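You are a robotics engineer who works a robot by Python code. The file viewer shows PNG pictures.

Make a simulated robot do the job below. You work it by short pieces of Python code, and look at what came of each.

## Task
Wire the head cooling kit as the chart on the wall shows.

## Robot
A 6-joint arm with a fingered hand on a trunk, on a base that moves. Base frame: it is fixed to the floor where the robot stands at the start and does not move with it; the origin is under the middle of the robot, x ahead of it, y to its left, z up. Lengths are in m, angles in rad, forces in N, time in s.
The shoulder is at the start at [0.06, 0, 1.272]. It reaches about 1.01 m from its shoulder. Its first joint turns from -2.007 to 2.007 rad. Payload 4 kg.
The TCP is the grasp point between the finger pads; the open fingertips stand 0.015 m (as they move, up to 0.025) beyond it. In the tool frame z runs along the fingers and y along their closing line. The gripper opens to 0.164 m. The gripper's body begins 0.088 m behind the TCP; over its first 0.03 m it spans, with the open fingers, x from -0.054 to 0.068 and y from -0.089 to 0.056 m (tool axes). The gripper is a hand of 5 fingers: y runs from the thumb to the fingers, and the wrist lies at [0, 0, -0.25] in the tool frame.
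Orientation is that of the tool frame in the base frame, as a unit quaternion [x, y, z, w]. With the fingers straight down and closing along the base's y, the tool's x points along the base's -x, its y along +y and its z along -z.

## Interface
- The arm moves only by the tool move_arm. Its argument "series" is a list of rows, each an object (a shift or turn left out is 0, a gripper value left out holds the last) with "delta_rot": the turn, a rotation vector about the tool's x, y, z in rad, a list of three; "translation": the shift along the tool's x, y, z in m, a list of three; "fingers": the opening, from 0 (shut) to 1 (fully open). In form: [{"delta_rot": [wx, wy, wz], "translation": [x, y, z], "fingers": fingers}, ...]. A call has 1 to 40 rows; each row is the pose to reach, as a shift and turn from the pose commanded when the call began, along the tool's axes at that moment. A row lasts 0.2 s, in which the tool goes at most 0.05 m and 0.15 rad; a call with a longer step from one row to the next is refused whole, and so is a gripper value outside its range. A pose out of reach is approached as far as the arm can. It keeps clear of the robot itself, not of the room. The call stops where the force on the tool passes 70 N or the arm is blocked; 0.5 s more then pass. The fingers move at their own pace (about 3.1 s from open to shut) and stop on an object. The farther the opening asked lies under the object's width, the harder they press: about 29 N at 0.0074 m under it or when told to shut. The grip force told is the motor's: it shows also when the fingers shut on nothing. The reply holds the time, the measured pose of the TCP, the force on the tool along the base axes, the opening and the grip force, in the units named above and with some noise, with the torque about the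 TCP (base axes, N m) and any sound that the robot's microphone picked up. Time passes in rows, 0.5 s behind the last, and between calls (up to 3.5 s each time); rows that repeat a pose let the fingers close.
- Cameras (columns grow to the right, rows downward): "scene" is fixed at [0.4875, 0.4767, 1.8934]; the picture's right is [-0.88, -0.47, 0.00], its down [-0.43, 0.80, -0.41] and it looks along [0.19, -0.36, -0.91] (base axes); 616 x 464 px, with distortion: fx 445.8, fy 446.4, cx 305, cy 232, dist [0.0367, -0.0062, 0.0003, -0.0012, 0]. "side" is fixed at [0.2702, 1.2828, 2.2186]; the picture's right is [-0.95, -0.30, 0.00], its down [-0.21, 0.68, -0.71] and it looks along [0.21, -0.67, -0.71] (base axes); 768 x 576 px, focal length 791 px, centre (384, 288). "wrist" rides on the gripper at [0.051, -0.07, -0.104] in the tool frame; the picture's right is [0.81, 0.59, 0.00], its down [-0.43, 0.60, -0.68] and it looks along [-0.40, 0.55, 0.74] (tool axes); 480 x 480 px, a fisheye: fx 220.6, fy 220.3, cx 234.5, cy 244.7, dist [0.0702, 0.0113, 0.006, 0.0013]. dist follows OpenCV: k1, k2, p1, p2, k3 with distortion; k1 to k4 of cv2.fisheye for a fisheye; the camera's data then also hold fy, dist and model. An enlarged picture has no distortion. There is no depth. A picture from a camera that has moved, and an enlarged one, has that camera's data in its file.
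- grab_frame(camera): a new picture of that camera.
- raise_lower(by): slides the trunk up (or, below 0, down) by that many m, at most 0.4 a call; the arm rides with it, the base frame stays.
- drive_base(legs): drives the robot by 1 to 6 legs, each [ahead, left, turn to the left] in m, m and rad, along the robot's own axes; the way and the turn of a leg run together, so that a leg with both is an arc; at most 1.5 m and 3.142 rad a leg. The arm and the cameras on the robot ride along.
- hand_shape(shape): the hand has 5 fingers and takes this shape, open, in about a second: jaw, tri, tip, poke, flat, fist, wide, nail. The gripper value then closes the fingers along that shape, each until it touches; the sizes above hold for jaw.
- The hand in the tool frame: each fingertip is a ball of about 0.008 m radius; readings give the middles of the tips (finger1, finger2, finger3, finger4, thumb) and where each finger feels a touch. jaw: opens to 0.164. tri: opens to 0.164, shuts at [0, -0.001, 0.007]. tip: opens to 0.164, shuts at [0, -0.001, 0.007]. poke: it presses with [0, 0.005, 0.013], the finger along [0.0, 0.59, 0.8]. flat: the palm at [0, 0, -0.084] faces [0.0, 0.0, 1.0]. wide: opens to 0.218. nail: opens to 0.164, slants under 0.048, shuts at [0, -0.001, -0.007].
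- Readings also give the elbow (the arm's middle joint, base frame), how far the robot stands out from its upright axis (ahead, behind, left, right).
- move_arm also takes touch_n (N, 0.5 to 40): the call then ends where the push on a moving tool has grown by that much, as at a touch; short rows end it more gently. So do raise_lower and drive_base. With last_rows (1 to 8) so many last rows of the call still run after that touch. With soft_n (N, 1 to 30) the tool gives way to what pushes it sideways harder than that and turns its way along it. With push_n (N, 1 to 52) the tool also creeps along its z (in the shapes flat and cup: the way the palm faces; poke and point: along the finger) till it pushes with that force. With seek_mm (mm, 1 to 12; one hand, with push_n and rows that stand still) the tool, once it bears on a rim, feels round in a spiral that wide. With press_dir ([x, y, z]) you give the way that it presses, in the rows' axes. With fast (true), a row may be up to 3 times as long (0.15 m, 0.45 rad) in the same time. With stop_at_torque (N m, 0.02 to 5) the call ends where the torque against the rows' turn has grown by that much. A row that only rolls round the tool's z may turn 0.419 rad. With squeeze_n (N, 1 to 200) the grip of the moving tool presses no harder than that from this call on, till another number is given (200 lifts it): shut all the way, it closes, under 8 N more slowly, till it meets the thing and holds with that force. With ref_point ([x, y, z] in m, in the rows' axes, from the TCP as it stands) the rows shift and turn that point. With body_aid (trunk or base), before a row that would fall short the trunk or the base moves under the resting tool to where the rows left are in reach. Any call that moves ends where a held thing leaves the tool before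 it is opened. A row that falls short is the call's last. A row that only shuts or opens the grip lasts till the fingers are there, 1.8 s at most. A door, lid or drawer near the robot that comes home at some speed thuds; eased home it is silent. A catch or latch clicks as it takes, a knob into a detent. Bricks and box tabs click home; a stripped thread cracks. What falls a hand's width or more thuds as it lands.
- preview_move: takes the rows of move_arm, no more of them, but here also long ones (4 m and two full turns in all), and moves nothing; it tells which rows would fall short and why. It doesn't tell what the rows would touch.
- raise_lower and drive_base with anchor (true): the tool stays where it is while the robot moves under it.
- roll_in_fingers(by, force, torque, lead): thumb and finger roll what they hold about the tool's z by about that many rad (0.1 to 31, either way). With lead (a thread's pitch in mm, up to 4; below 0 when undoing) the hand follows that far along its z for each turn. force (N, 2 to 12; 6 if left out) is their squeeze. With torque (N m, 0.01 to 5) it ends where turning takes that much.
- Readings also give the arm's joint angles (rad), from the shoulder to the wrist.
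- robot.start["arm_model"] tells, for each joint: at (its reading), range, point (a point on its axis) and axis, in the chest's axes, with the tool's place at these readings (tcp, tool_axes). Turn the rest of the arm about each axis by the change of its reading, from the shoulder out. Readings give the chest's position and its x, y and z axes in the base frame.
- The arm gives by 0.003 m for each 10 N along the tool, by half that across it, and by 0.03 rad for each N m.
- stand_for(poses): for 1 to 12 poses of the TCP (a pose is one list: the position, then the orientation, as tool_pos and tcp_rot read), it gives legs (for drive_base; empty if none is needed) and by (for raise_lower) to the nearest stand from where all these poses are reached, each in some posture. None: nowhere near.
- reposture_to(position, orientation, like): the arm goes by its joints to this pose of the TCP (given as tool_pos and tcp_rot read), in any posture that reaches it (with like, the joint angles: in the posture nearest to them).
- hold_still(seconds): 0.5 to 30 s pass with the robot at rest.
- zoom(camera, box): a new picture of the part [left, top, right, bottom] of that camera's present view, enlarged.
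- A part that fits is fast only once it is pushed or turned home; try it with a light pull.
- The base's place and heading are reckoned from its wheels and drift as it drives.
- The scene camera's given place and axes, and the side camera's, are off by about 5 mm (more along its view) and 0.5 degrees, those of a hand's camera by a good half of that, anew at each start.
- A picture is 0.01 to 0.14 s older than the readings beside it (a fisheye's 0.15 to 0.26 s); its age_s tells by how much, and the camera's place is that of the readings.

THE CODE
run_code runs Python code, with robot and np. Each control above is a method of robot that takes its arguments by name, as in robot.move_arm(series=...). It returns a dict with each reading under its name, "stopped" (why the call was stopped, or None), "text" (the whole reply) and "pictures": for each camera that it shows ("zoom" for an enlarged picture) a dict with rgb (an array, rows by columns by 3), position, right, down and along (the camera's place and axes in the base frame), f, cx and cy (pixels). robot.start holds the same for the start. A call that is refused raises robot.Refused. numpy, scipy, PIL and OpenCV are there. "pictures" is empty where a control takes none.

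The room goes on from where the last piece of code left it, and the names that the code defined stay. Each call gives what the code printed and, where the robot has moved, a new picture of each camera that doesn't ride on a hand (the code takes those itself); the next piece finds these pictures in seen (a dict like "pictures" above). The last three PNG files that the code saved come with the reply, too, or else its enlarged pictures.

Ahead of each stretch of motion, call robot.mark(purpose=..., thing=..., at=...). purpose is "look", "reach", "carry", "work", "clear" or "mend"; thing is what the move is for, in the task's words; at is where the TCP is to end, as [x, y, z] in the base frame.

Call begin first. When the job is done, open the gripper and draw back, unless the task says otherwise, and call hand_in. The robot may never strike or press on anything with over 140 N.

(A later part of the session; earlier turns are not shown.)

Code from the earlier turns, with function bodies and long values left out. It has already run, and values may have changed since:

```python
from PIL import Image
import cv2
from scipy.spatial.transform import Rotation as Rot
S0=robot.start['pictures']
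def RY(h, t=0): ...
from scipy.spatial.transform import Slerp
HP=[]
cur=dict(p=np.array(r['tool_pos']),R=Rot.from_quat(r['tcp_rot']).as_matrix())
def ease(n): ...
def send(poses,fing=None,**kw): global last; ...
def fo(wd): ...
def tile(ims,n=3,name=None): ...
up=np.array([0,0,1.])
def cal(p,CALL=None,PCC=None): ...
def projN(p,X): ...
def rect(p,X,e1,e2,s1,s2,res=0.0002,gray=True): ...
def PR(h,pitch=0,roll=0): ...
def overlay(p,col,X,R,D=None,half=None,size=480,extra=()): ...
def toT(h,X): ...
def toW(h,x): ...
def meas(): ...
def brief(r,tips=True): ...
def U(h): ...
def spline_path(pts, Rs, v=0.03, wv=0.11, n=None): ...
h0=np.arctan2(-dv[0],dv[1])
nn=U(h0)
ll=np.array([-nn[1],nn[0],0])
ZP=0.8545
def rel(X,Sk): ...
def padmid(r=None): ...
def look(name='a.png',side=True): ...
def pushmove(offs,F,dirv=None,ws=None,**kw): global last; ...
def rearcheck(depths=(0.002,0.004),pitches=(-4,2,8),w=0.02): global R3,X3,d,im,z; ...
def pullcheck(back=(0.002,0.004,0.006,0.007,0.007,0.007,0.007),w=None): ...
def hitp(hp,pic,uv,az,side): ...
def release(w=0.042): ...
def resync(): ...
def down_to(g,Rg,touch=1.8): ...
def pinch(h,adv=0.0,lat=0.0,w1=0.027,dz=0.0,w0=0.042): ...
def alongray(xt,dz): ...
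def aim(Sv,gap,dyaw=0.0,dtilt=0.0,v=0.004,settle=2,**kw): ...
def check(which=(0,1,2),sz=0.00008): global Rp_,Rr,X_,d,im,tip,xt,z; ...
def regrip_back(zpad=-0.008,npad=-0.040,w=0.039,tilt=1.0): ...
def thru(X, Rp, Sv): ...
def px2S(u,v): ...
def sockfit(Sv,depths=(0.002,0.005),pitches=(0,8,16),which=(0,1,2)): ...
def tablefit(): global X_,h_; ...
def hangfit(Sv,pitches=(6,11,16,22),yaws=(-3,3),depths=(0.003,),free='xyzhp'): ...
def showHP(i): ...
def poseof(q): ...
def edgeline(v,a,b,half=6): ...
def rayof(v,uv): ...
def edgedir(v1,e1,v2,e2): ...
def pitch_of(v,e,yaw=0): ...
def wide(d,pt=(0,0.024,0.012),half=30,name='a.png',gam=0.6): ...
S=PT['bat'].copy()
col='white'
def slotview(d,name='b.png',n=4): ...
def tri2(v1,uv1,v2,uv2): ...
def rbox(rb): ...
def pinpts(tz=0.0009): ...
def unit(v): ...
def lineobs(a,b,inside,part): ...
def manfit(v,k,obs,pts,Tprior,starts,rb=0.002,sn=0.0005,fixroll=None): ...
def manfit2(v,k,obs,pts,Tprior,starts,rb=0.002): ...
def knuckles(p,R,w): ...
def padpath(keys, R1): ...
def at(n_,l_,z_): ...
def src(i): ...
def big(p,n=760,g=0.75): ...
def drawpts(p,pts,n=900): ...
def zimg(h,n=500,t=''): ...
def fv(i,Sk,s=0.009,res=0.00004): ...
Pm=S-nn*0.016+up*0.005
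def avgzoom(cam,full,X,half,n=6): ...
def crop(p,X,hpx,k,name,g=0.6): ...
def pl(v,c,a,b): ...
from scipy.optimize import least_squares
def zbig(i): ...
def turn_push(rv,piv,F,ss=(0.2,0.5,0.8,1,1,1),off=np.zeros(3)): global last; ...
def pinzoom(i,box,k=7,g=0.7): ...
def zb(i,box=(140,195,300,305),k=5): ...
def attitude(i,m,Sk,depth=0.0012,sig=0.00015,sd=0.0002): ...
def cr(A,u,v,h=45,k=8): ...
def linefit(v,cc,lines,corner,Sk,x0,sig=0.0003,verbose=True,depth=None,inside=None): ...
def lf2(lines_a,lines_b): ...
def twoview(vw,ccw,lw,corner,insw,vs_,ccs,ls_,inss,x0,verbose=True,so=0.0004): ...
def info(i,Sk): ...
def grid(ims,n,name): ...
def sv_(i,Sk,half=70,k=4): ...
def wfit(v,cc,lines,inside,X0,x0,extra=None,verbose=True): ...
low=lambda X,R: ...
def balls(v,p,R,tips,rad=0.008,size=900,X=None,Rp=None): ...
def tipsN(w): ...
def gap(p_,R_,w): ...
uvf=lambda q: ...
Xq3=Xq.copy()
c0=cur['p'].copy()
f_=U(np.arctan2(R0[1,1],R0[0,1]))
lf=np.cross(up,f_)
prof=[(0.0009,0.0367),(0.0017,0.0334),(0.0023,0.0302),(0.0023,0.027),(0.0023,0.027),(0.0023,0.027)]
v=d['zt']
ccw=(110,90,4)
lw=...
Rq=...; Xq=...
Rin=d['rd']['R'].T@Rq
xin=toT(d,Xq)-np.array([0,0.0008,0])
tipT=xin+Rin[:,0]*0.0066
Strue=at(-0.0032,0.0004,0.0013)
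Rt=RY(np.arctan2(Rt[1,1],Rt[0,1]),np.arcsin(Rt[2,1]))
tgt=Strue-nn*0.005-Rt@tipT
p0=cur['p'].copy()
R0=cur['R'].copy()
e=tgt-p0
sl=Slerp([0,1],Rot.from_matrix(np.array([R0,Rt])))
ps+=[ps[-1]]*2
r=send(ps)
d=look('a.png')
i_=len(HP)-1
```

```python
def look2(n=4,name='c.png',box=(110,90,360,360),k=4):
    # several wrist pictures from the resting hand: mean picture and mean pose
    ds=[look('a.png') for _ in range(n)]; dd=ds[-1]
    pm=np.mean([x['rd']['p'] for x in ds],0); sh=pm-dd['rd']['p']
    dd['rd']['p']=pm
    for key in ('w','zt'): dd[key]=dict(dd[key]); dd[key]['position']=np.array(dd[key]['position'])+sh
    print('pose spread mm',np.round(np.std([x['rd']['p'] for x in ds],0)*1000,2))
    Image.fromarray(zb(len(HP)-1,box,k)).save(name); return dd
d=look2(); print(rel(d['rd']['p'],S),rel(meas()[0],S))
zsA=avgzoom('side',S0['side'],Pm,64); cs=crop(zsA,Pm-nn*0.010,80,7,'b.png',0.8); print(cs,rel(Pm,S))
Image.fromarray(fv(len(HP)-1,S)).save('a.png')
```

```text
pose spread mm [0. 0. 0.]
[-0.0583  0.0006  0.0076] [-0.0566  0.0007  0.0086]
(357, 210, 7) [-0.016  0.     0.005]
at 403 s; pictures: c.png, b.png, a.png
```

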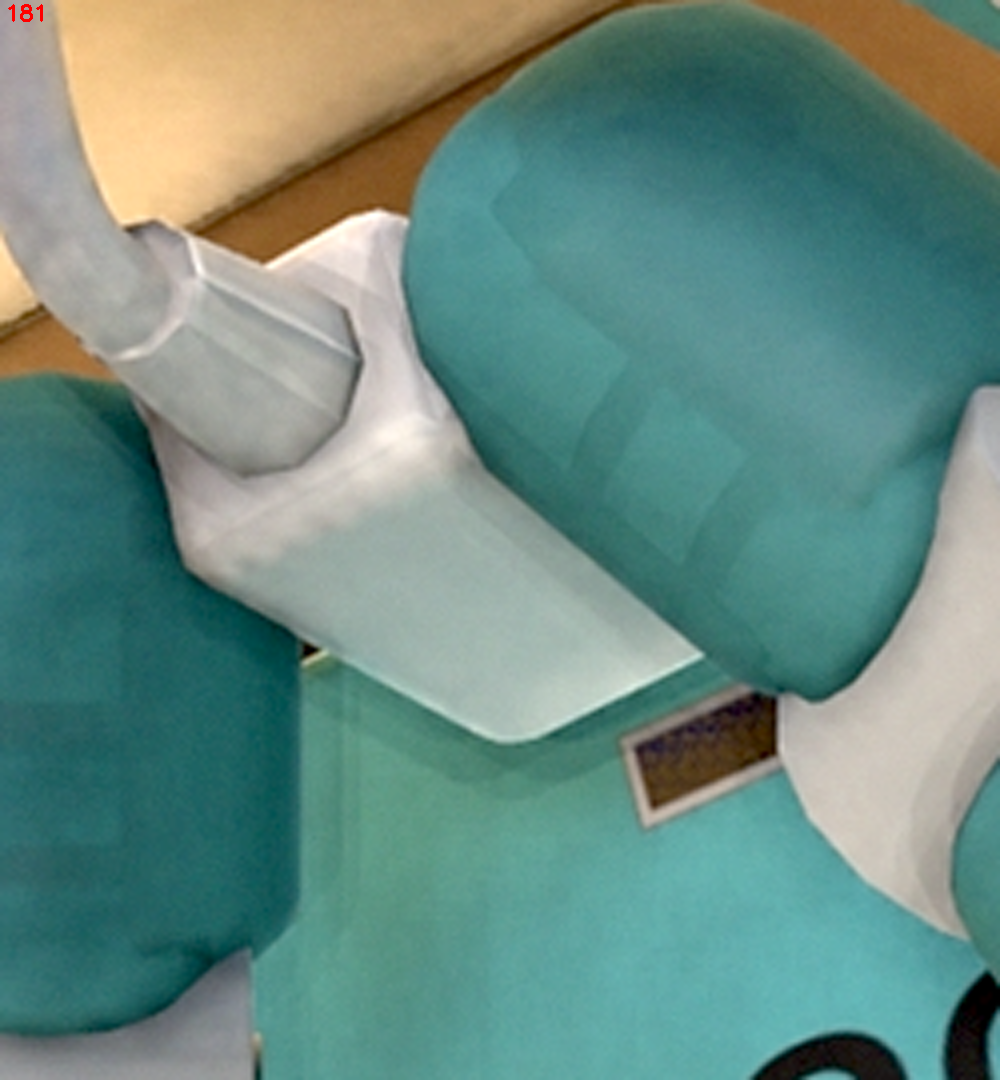

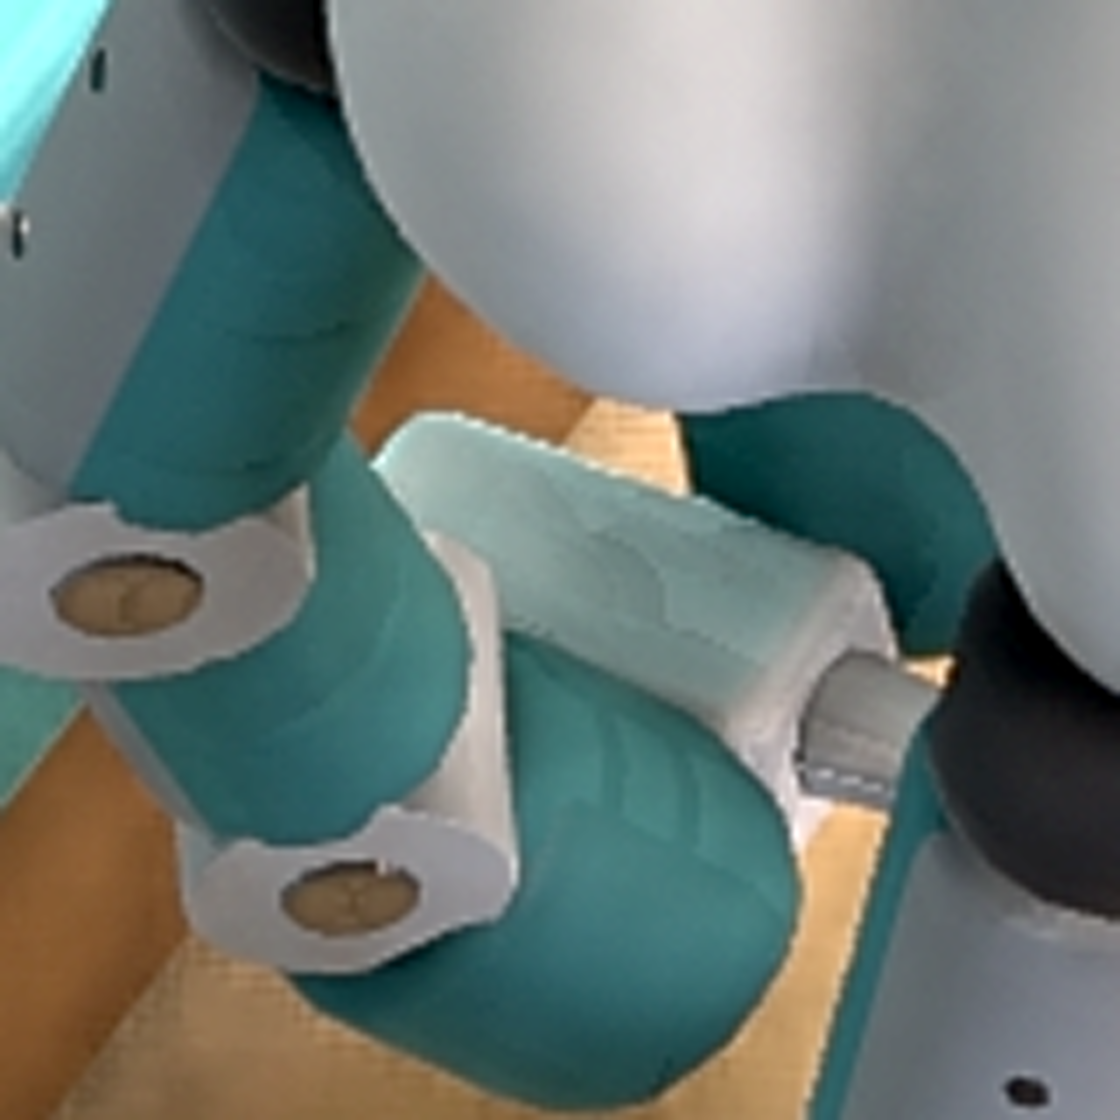

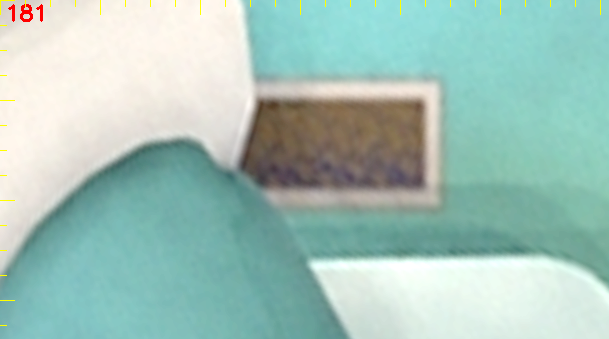

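```python
v=d['zt']; ccw=(110,90,4)
lw=[((215,590),(480,735),0,0,0.008),((540,737),(700,656),0,1,0.012),((270,263),(350,217),0,1,0.03),((148,425),(178,545),0,2,0.02),((205,548),(430,438),4,1,0.03),
    ((190,236),(330,297),1,None,0,(240,360)),((125,385),(220,465),1,None,0,(240,360))]
ls_=[((480,422),(830,552),0,0,0.008),((378,460),(408,422),0,1,0.06),((878,585),(897,648),0,None,0),((800,850),(830,806),0,None,0),((745,715),(850,575),4,1,0.04),
     ((870,654),(940,684),1,None,0,(860,730)),((812,793),(885,804),1,None,0,(860,730))]
print('wrist only'); Xw,_,Rq,x,Sc=twoview(v,ccw,lw,(646,829),(450,580),None,None,[],None,[0,-0.1,0.0,-0.006,0,-0.002],so=0.001)
print('face T',np.round(toT(d,Xw)*1000,1),'rear T',np.round(toT(d,Xw-Rq[:,0]*0.0272)*1000,1),'Sc',rel(Sc,S))
for so in (0.0003,0.002):
    Xw,Xs_,Rq,x,Sc=twoview(v,ccw,lw,(646,829),(450,580),zsA,cs,ls_,(640,600),[0,-0.1,0.0,-0.006,0,-0.002],so=so)
    print('face T',np.round(toT(d,Xw)*1000,1),'rear T',np.round(toT(d,Xw-Rq[:,0]*0.0272)*1000,1),'Sc',rel(Sc,S),np.round(x[6:]*1000,1))
tile([overlay(v,col,Xw,Rq,size=760),overlay(zsA,col,Xs_,Rq,size=760,extra=[S])],2,'b.png');
```

```text
wrist only
ypr [ 2.1 -4.4 -0.2] +- [0.6 0.7 0.6] tip from slot n,l,z [-4.93 -0.08 -3.32] +- [1.35 0.64 0.84] cost 2.6 
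 [ 0.   0.  -0.6  0.5  0.1  0.8 -0.7 -0.1  1.2 -0.  -0.1  1.2 -0.  -0.7]
face T [-0.5 40.2 19. ] rear T [-0.9 14.6  9.8] Sc [-0.003   0.0013  0.0028]
ypr [ 1.1 -5.4 -0.2] +- [0.4 0.5 0.6] tip from slot n,l,z [-6.51  0.18 -2.67] +- [0.51 0.33 0.39] cost 15.3 
 [-0.3  0.3  0.   0.6 -0.3  1.4  0.  -0.4  1.6 -0.4 -1.3  0.9  0.6 -0.8  2.1 -2.2  0.5 -0.5 -0.8 -0.9  1.3  0.4  0.6  2.8]
face T [-0.1 38.9 17.9] rear T [-0.1 13.5  8.2] Sc [-0.003   0.0013  0.0028] [-0.1  0.1]
ypr [ 1.2 -5.3 -0.2] +- [0.4 0.5 0.6] tip from slot n,l,z [-5.7  -0.16 -3.17] +- [1.2  0.56 0.77] cost 14.9 
 [-0.3  0.1 -0.1  0.8 -0.5  1.5 -0.3 -0.4  1.3 -0.3 -1.1  0.9  0.4 -0.9  2.2 -2.1  0.6 -0.5 -0.6 -1.   1.4  0.4  0.7  2.7]
face T [-0.4 39.6 18.6] rear T [-0.4 14.1  9. ] Sc [-0.003   0.0013  0.0028] [-0.6  0.1]
at 403 s; pictures: b.png
```

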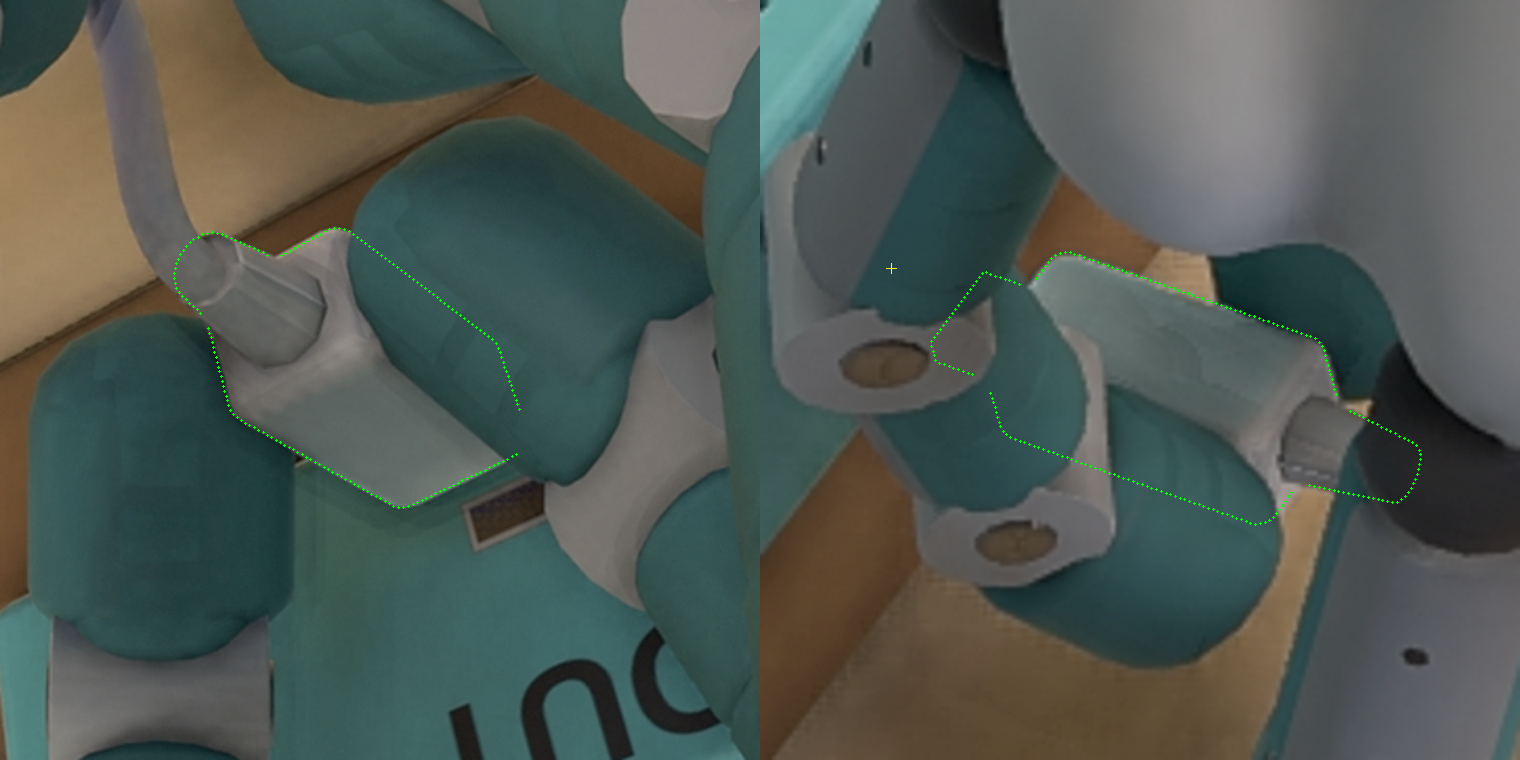

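```python
def shift_plug(tipW,dtip,dyaw=0,dpitch=0,droll=0,n=4,settle=2,**kw):
    # turn the hand about the pin's tip and shift that tip
    p=d['rd']['p']; Q=Rot.from_rotvec(up*dyaw-ll*dpitch+nn*droll); c0=cur['p'].copy(); R0=cur['R'].copy(); ps=[]
    for s in list(ease(n))+[1]*settle:
        Qs=Rot.from_rotvec(Q.as_rotvec()*s).as_matrix(); ps.append((c0+tipW+dtip*s+Qs@(p-tipW)-p,Qs@R0))
    return ps
tipW=Sc+nn*-0.0062+up*-0.00285
ps=shift_plug(tipW,nn*0.0042+up*0.00285,np.radians(-1.3),np.radians(5.0))
robot.mark(purpose='carry',thing='white plug to BATTERY OUT slot',at=[float(v) for v in meas()[0]+ps[-1][0]-cur['p']])
print(rel(ps[-1][0],cur['p']))
r=send(ps); brief(r)
d=look('a.png'); i_=len(HP)-1; Image.fromarray(zb(i_,(110,90,360,360),4)).save('c.png'); print(rel(d['rd']['p'],S),rel(meas()[0],S))
zsA=avgzoom('side',S0['side'],Pm,64); cs=crop(zsA,Pm-nn*0.010,80,7,'b.png',0.8); Image.fromarray(fv(i_,S)).save('d.png')
```

```text
[ 0.0037  0.0011 -0.0015]
t 405.1 stop None p [0.7614, 0.408, 0.9004] h -10.09 tilt 20.22 roll -0.25 F [-0.9, 1.0, -0.2] T [0.02, 0.0, -0.01] w 0.028 ff 0.0
  tips [[0.0195, -0.0066, 0.0057], [0.013, 0.0193, 0.007], [-0.0132, 0.0178, 0.0054], [-0.0191, -0.006, 0.0072], [0.0002, -0.0206, 0.0062]]
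   mean force: [0.03, -0.07, 0.16]
   touch: [-, [0.0071, 0.0173, 0.0068], [-0.0073, 0.0178, 0.0072], -, -]
[-0.0557  0.0002  0.0055] [-0.0534  0.0006  0.0049]
at 405 s; pictures: scene, side, c.png, b.png, d.png
```

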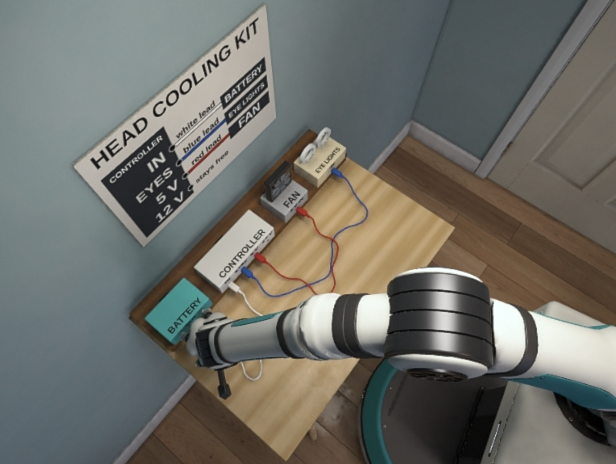

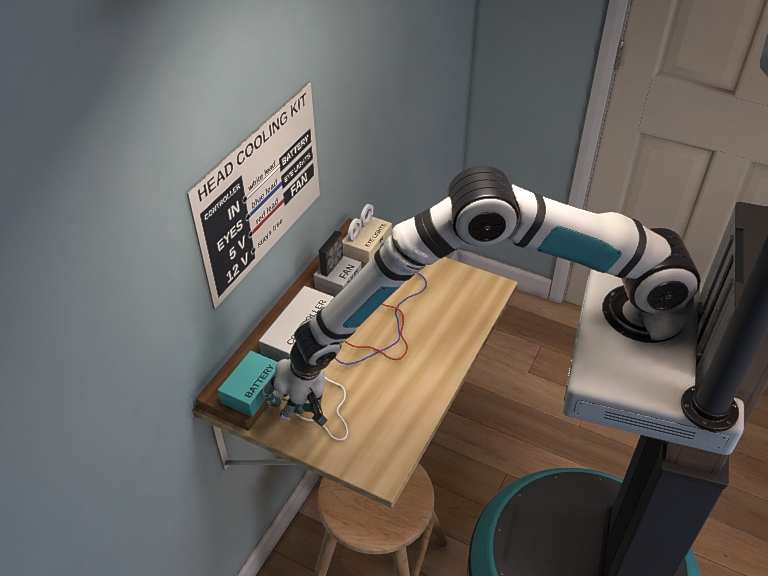

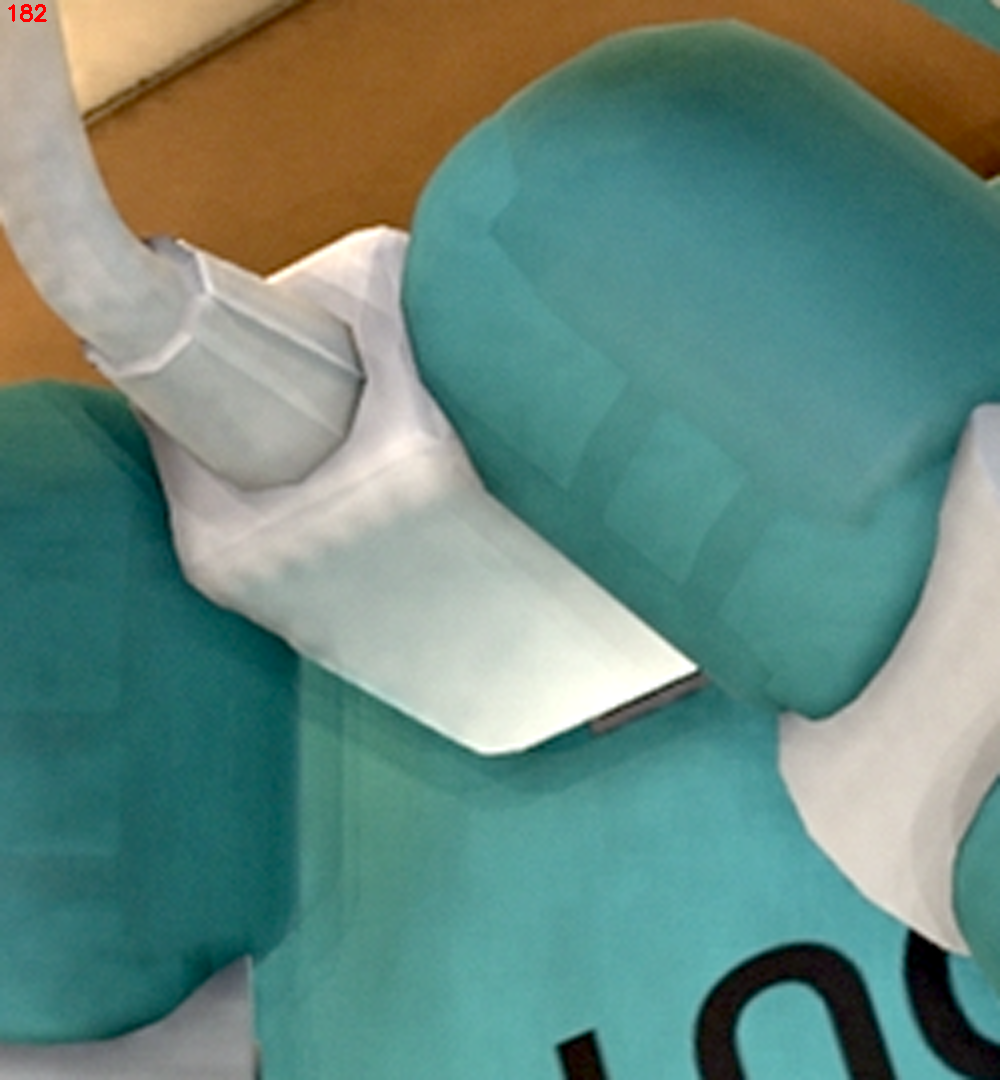

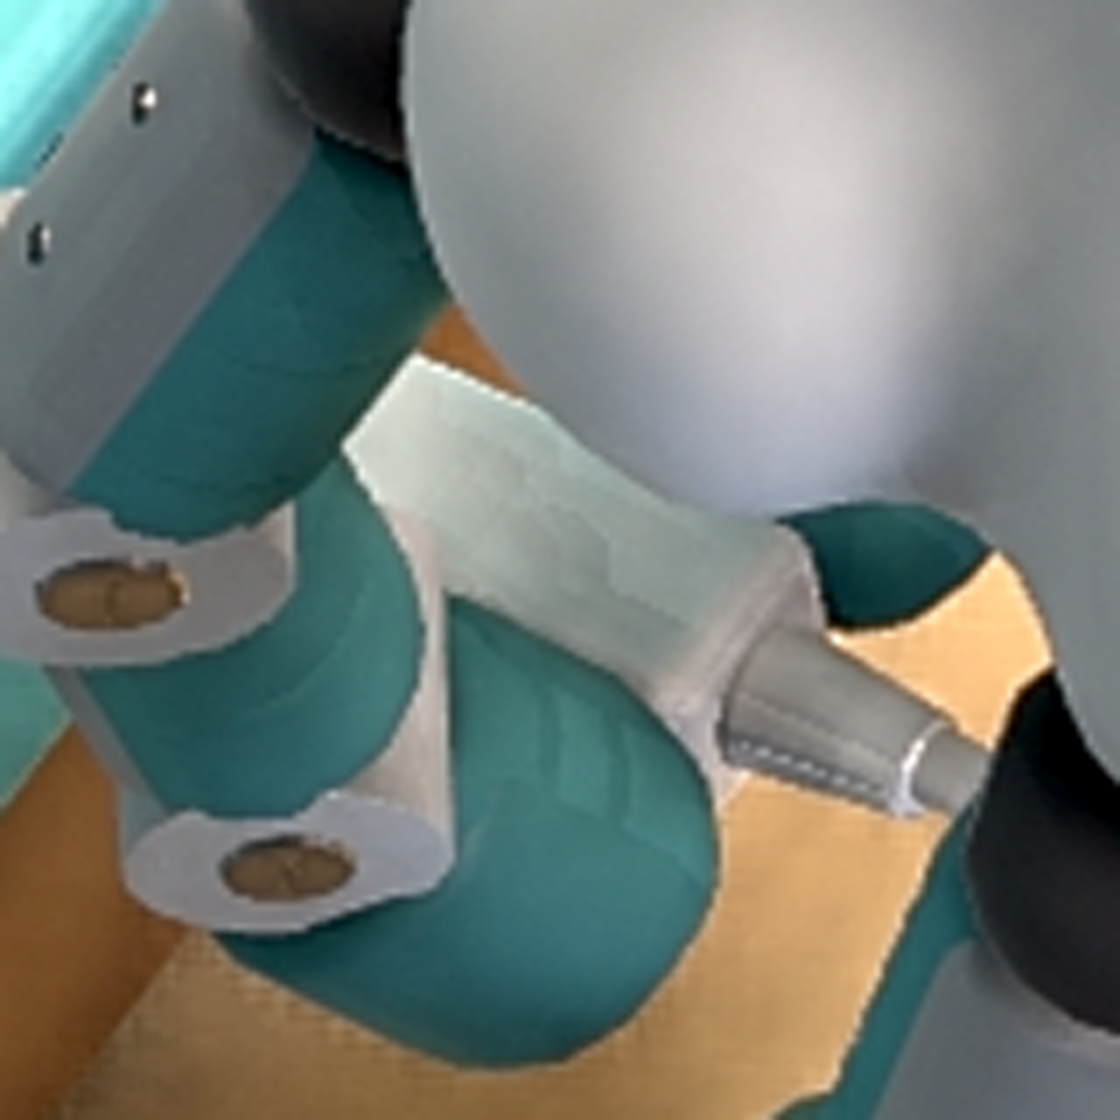

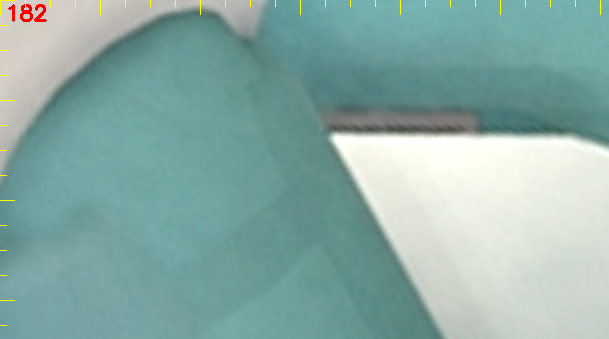

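```python
v=d['zt']; ccw=(110,90,4)
lw=[((215,603),(475,749),0,0,0.008),((530,748),(695,669),0,1,0.012),((272,280),(360,235),0,1,0.03),((150,440),(178,560),0,2,0.02),((210,565),(430,455),4,1,0.03),
    ((190,247),(335,312),1,None,0,(240,380)),((125,397),(215,475),1,None,0,(240,380))]
ls_=[((422,354),(515,393),0,0,0.025),((810,560),(825,620),0,None,0),((720,806),(745,778),0,None,0),((660,690),(780,545),4,1,0.04),
     ((835,648),(940,715),1,None,0,(810,720)),((755,773),(890,812),1,None,0,(810,720))]
print('wrist only'); Xw,_,Rq,x,Sc=twoview(v,ccw,lw,(596,736),(450,600),None,None,[],None,[0,0,0.0,-0.002,0,0],so=0.001)
print('face T',np.round(toT(d,Xw)*1000,1),'rear T',np.round(toT(d,Xw-Rq[:,0]*0.0272)*1000,1),'Sc',rel(Sc,S))
for so in (0.0003,0.002):
    Xw,Xs_,Rq,x,Sc=twoview(v,ccw,lw,(596,736),(450,600),zsA,cs,ls_,(560,560),[0,0,0.0,-0.002,0,0],so=so)
    print('face T',np.round(toT(d,Xw)*1000,1),'rear T',np.round(toT(d,Xw-Rq[:,0]*0.0272)*1000,1),'Sc',rel(Sc,S),np.round(x[6:]*1000,1))
ry=(Sc-cal(v)['position']); print('ray',rel(ry/(ry@nn),0*ry))
tile([overlay(v,col,Xw,Rq,size=760),overlay(zsA,col,Xs_,Rq,size=760,extra=[S])],2,'b.png');
```

```text
wrist only
ypr [-0.1  0.2  0. ] +- [0.6 0.7 0.6] tip from slot n,l,z [-0.78 -1.03  0.26] +- [1.48 0.66 0.72] cost 2.4 
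 [-0.  -0.  -0.5  0.6  0.4  0.7 -0.2  0.7  1.1 -0.3 -0.   0.2 -0.6 -1.2]
face T [-1.4 41.1 19.5] rear T [-1.4 15.6 10.1] Sc [-0.003  -0.0002  0.0013]
ypr [-0.9 -0.7 -0.1] +- [0.5 0.5 0.6] tip from slot n,l,z [-2.15 -0.76  0.68] +- [0.51 0.3  0.32] cost 10.0 
 [ 0.  -0.4 -0.1  0.7 -0.1  1.1  0.   0.5  1.2 -0.7 -1.   0.1  0.2 -1.4 -0.8  0.8 -0.6 -1.9  2.3  0.6  1.  -0.7]
face T [-1.1 40.  18.5] rear T [-0.6 14.7  8.7] Sc [-0.003  -0.0002  0.0013] [ 0.  -0.1]
ypr [-0.8 -0.5 -0.1] +- [0.5 0.6 0.6] tip from slot n,l,z [-1.76 -0.93  0.5 ] +- [1.33 0.58 0.65] cost 9.8 
 [-0.1 -0.1 -0.1  0.8 -0.1  1.  -0.1  0.5  1.3 -0.7 -0.8  0.1 -0.  -1.3 -0.9  0.8 -0.7 -1.9  2.4  0.7  0.9 -0.6]
face T [-1.3 40.3 18.8] rear T [-0.8 14.9  9.1] Sc [-0.003  -0.0002  0.0013] [-0.2 -0.3]
ray [ 1.     -0.3464 -0.5031]
at 405 s; pictures: b.png
```

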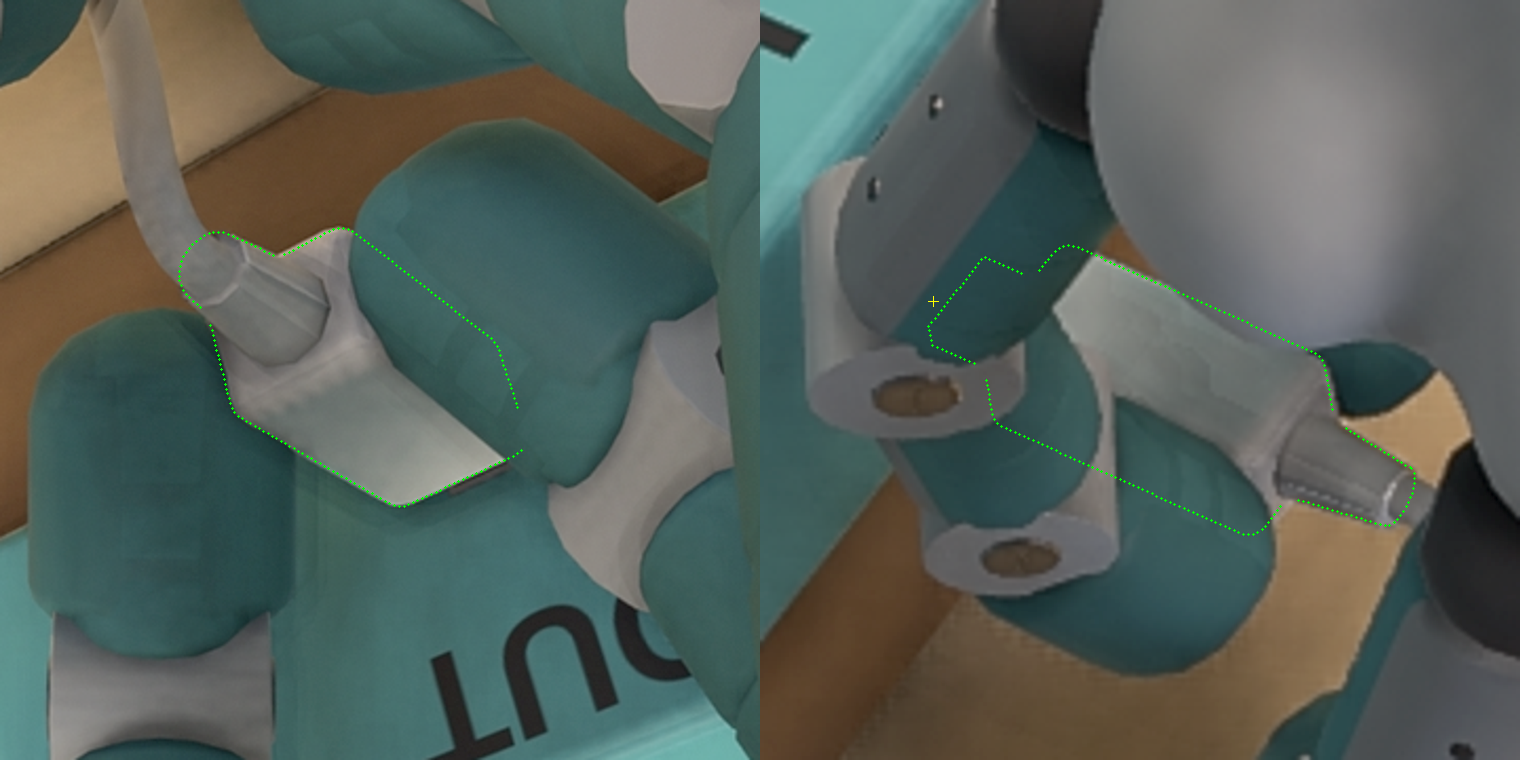

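```python
robot.mark(purpose='work',thing='white plug into BATTERY OUT slot',at=[float(v) for v in meas()[0]+nn*0.005])
c0=cur['p'].copy(); R0=cur['R'].copy(); m0=meas()[0]; o=ll*0.0008-up*0.0005; dprev=d
ps=[(c0+o+nn*0.0004,R0)]+[(c0+o+nn*(0.0004+0.0008*i),R0) for i in range(1,10)]
r=send(ps,touch_n=2.3); brief(r); print('advanced',rel(meas()[0],m0))
d=look('a.png'); i_=len(HP)-1; Image.fromarray(zb(i_,(110,90,360,360),4)).save('c.png'); print(rel(d['rd']['p'],S),rel(meas()[0],S))
zsA=avgzoom('side',S0['side'],Pm,64); cs=crop(zsA,Pm-nn*0.010,80,7,'b.png',0.8); Image.fromarray(fv(i_,S)).save('d.png')
```

```text
t 407.4 stop stopped in row 9: the force on the tool changed by as much as was asked; the commanded pose now lies on the row's line, as far along as the tool got p [0.765, 0.4088, 0.9] h -10.09 tilt 20.22 roll -0.25 F [-2.8, 0.5, -0.9] T [0.0, 0.01, 0.0] w 0.0275 ff 0.0
  tips [[0.0195, -0.0066, 0.0057], [0.0119, 0.0166, 0.0068], [-0.0133, 0.0166, 0.006], [-0.0191, -0.006, 0.0072], [0.0002, -0.0206, 0.0062]]
   touch: [-, [0.0073, 0.016, 0.0056], [-0.0071, 0.0168, 0.0069], -, -]
   stopped in row 9: the force on the tool changed by as much as was asked; the commanded pose now lies on the row's line, as far along as the tool got
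advanced [ 0.0034  0.0014 -0.0004]
[-0.0483  0.0013  0.0044] [-0.05    0.0021  0.0045]
at 407 s; pictures: scene, side, c.png, b.png, d.png
```

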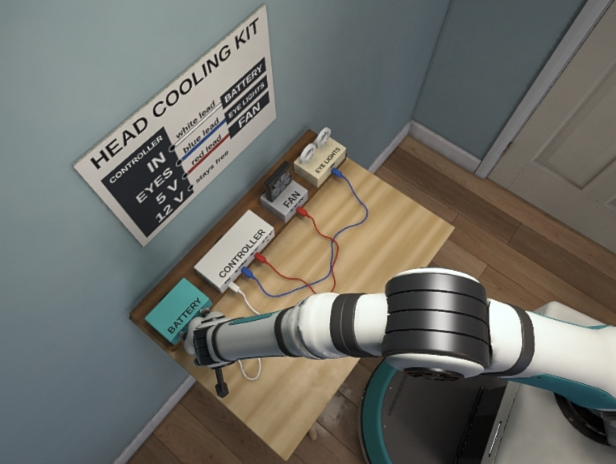

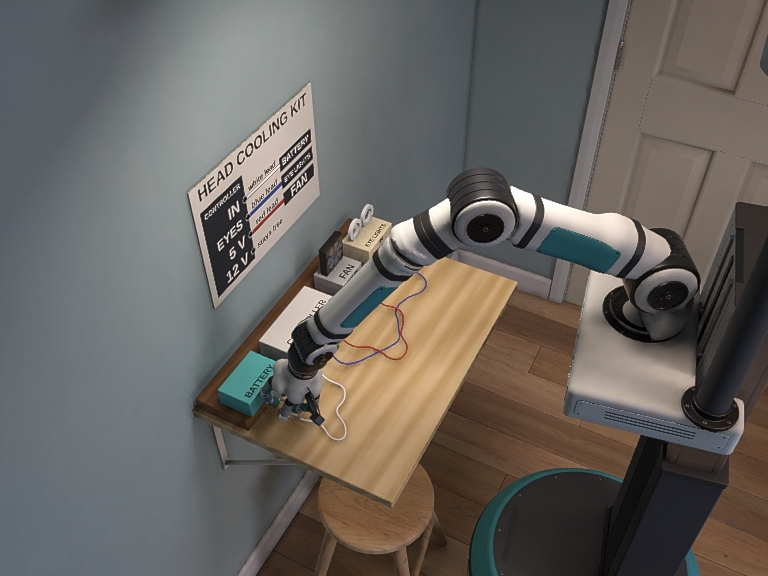

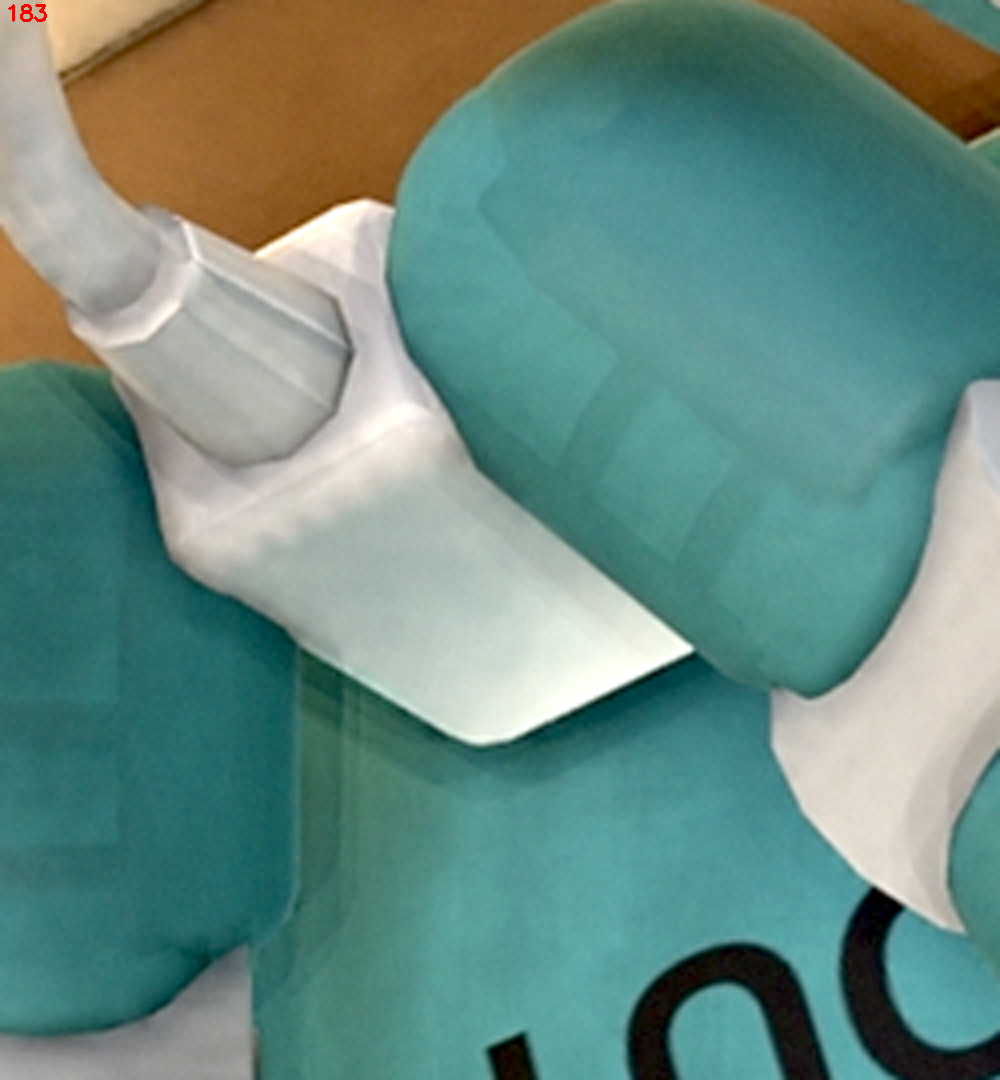

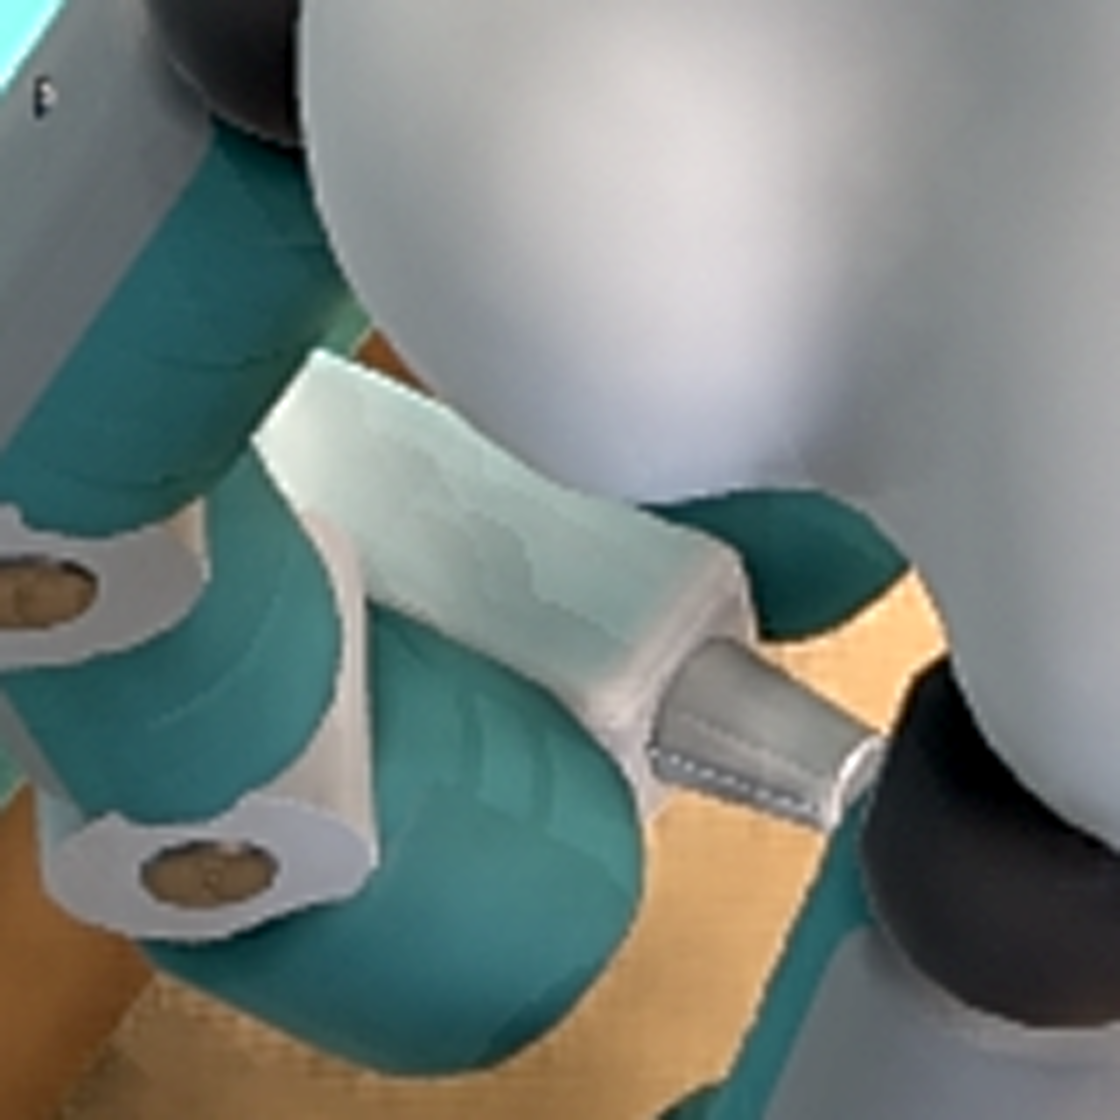

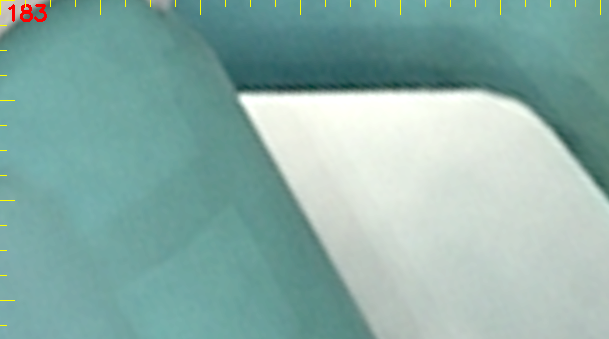

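```python
def onface(v,cc,q):
    C=cal(v)['position']; ry=rayof(v,((q[0]+.5)/cc[2]-.5+cc[0],(q[1]+.5)/cc[2]-.5+cc[1])); return C+ry*(((S-nn*0.003-C)@nn)/(ry@nn))
def topx(v,cc,X):
    u=projN(cal(v),X); return tuple((u-np.array(cc[:2])+.5)*cc[2]-.5)
def labelimg(v):
    im,ok=rect(cal(v),at(-0.003,-0.004,0.019),-ll,-up,0.013,0.008,0.00005); return im
ref=labelimg(dprev['zt']); cref=onface(dprev['zt'],ccw,(596,736))
def vcorner(v,cc):
    im=labelimg(v); T=ref[70:250,230:450]; res=cv2.matchTemplate(im,T,cv2.TM_CCOEFF_NORMED); _,mx,_,loc=cv2.minMaxLoc(res)
    dx,dy=loc[0]-230,loc[1]-70; X=cref-ll*dx*0.00005-up*dy*0.00005; print('label match',round(mx,3),dx,dy); return topx(v,cc,X)
v=d['zt']; cq=vcorner(v,ccw); print(cq)
lw=[((200,582),(450,735),0,0,0.008),((520,737),(690,652),0,1,0.012),((260,253),(340,208),0,1,0.03),((135,425),(165,535),0,2,0.02),((195,542),(420,425),4,1,0.03),
    ((185,221),(320,287),1,None,0,(230,360)),((112,375),(200,448),1,None,0,(230,360))]
ls_=[((330,354),(435,397),0,0,0.025),((665,519),(715,540),0,0,0.05),((742,570),(756,635),0,None,0),((648,822),(675,795),0,None,0),((590,700),(705,555),4,1,0.04),
     ((765,657),(875,730),1,None,0,(740,730)),((685,790),(815,829),1,None,0,(740,730))]
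print('wrist only'); Xw,_,Rq,x,Sc=twoview(v,ccw,lw,cq,(450,600),None,None,[],None,[0,0,0.0,0.002,0,0],so=0.001)
for so in (0.0003,):
    Xw,Xs_,Rq,x,Sc=twoview(v,ccw,lw,cq,(450,600),zsA,cs,ls_,(500,560),[0,0,0.0,0.002,0,0],so=so)
    print('face T',np.round(toT(d,Xw)*1000,1),'rear T',np.round(toT(d,Xw-Rq[:,0]*0.0272)*1000,1),'Sc',rel(Sc,S),np.round(x[6:]*1000,1))
tile([overlay(v,col,Xw,Rq,size=760),overlay(zsA,col,Xs_,Rq,size=760,extra=[S])],2,'b.png'); Image.fromarray(np.clip(np.vstack([ref,labelimg(v)])*1.6,0,255).astype(np.uint8)).save('c.png')
```

```text
label match 0.991 -19 -14
(np.float64(529.2614062555965), np.float64(727.1455484381506))
wrist only
ypr [-1.   0.4 -1.9] +- [0.7 0.7 0.6] tip from slot n,l,z [ 3.51 -0.35 -0.73] +- [1.43 0.69 0.69] cost 1.7 
 [-0.   0.  -0.8 -0.1  0.2  0.1 -0.3  0.2  1.3  0.  -0.5  0.5  0.  -0.5]
ypr [-1.2 -1.  -1.8] +- [0.4 0.5 0.6] tip from slot n,l,z [0.73 1.02 0.3 ] +- [0.5  0.3  0.33] cost 25.7 
 [ 0.1 -1.8 -0.7 -1.7 -0.2  0.4  0.6  0.   1.1 -0.4 -1.9  0.3  1.3 -1.1 -1.8  1.1  3.7  0.4 -1.8 -1.5  3.2  0.3  0.3 -1.6]
face T [ 0.7 36.3 15.5] rear T [ 1.3 11.   5.6] Sc [-0.003   0.0008  0.002 ] [ 0.  -0.5]
at 407 s; pictures: b.png, c.png
```

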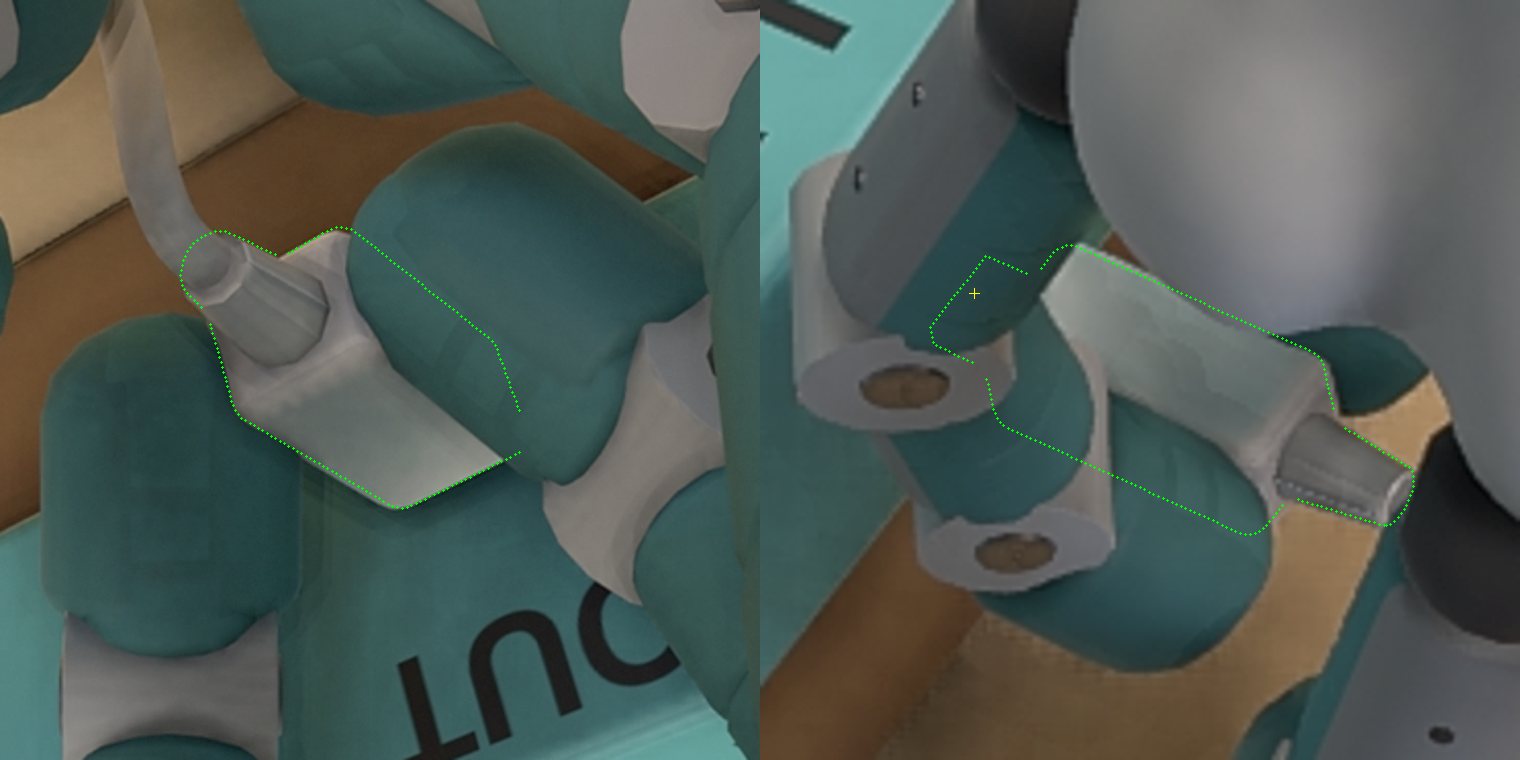

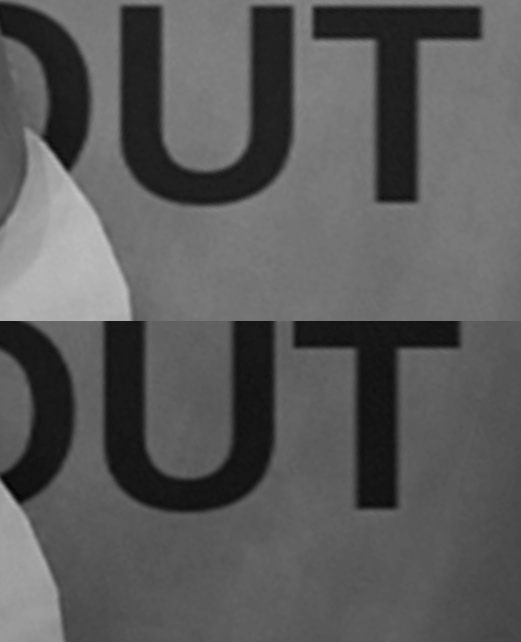

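```python
def disp(v0,q0,c0_,v1,q1,c1_,ds,Xapp):
    # shift of a plug point: wrist (seen on the face, against the frame's corner) and side picture
    a0=onface(v0,ccw,q0)-onface(v0,ccw,c0_); a1=onface(v1,ccw,q1)-onface(v1,ccw,c1_)
    r0=onface(v0,ccw,q0)-cal(v0)['position']; r0/=r0@nn; r1=onface(v1,ccw,q1)-cal(v1)['position']; r1/=r1@nn
    g0=-(rel(Xapp,S)[0]+0.003)
    J=np.array([(projN(cal(zsA),Xapp+e*0.001)-projN(cal(zsA),Xapp))*7 for e in (nn,ll,up)]).T
    def f(x):
        X0=a0-r0*g0; X1=a1-r1*(g0-x[0]/1000); e=rel(X1,X0)*1000
        return list((e[1:]-x[1:])/0.1)+list((J@x-np.array(ds))/3)
    o=least_squares(f,[3,0,0]); print('shift n,l,z',np.round(o.x,2),np.round(o.fun,1)); return J
J=disp(dprev['zt'],(365,378),(596,736),d['zt'],(353,350),cq,(-68,14),at(-0.039,0.004,0.001)); print(np.round(J,1))
J=disp(dprev['zt'],(495,755),(596,736),d['zt'],(483,745),cq,(-72,8),at(-0.012,-0.005,0.007))
```

```text
shift n,l,z [ 2.57  2.06 -0.05] [-0.6  0.3  0.4 -0.9]
[[-17.2 -11.   -2. ]
 [ -7.5  14.6 -12.3]]
shift n,l,z [ 3.14  1.55 -0.41] [-0.9  0.5  0.8 -1.2]
at 407 s; pictures: none, as the robot has not moved
```

```python
robot.mark(purpose='work',thing='white plug into BATTERY OUT slot (press)',at=[float(v) for v in meas()[0]+nn*0.004])
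m0=meas()[0]; dprev2=d; zs2=zsA; cq2=cq
o=-ll*0.0008
r=pushmove([o*0.5,o,o,o,o,o],8.0); brief(r); print('advanced',rel(meas()[0],m0),'pads',rel(padmid(),S))
d=look('a.png'); i_=len(HP)-1; Image.fromarray(zb(i_,(110,90,360,360),4)).save('c.png'); print(rel(d['rd']['p'],S),rel(meas()[0],S))
zsA=avgzoom('side',S0['side'],Pm,64); cs=crop(zsA,Pm-nn*0.010,80,7,'b.png',0.8); cq=vcorner(d['zt'],ccw); print(cq)
```

```text
t 408.8 stop None p [0.7672, 0.4067, 0.8982] h -10.1 tilt 20.13 roll -0.17 F [-6.9, 1.2, 0.3] T [-0.01, 0.0, -0.01] w 0.0279 ff 0.0
  tips [[0.0195, -0.0066, 0.0057], [0.0125, 0.0164, 0.0057], [-0.0131, 0.0167, 0.006], [-0.0191, -0.006, 0.0072], [0.0002, -0.0206, 0.0062]]
   mean force: [-5.43, 1.08, 0.16]
   touch: [-, [0.0068, 0.0166, 0.0059], [-0.0069, 0.0161, 0.0063], -, -]
advanced [ 0.0025 -0.0017 -0.0018] pads [-0.0299  0.0001  0.0029]
[-0.0492  0.0006  0.0029] [-0.0475  0.0004  0.0027]
label match 0.993 -4 25
(np.float64(533.7835098059192), np.float64(726.0356220662106))
at 409 s; pictures: scene, side, a.png, c.png, b.png
```

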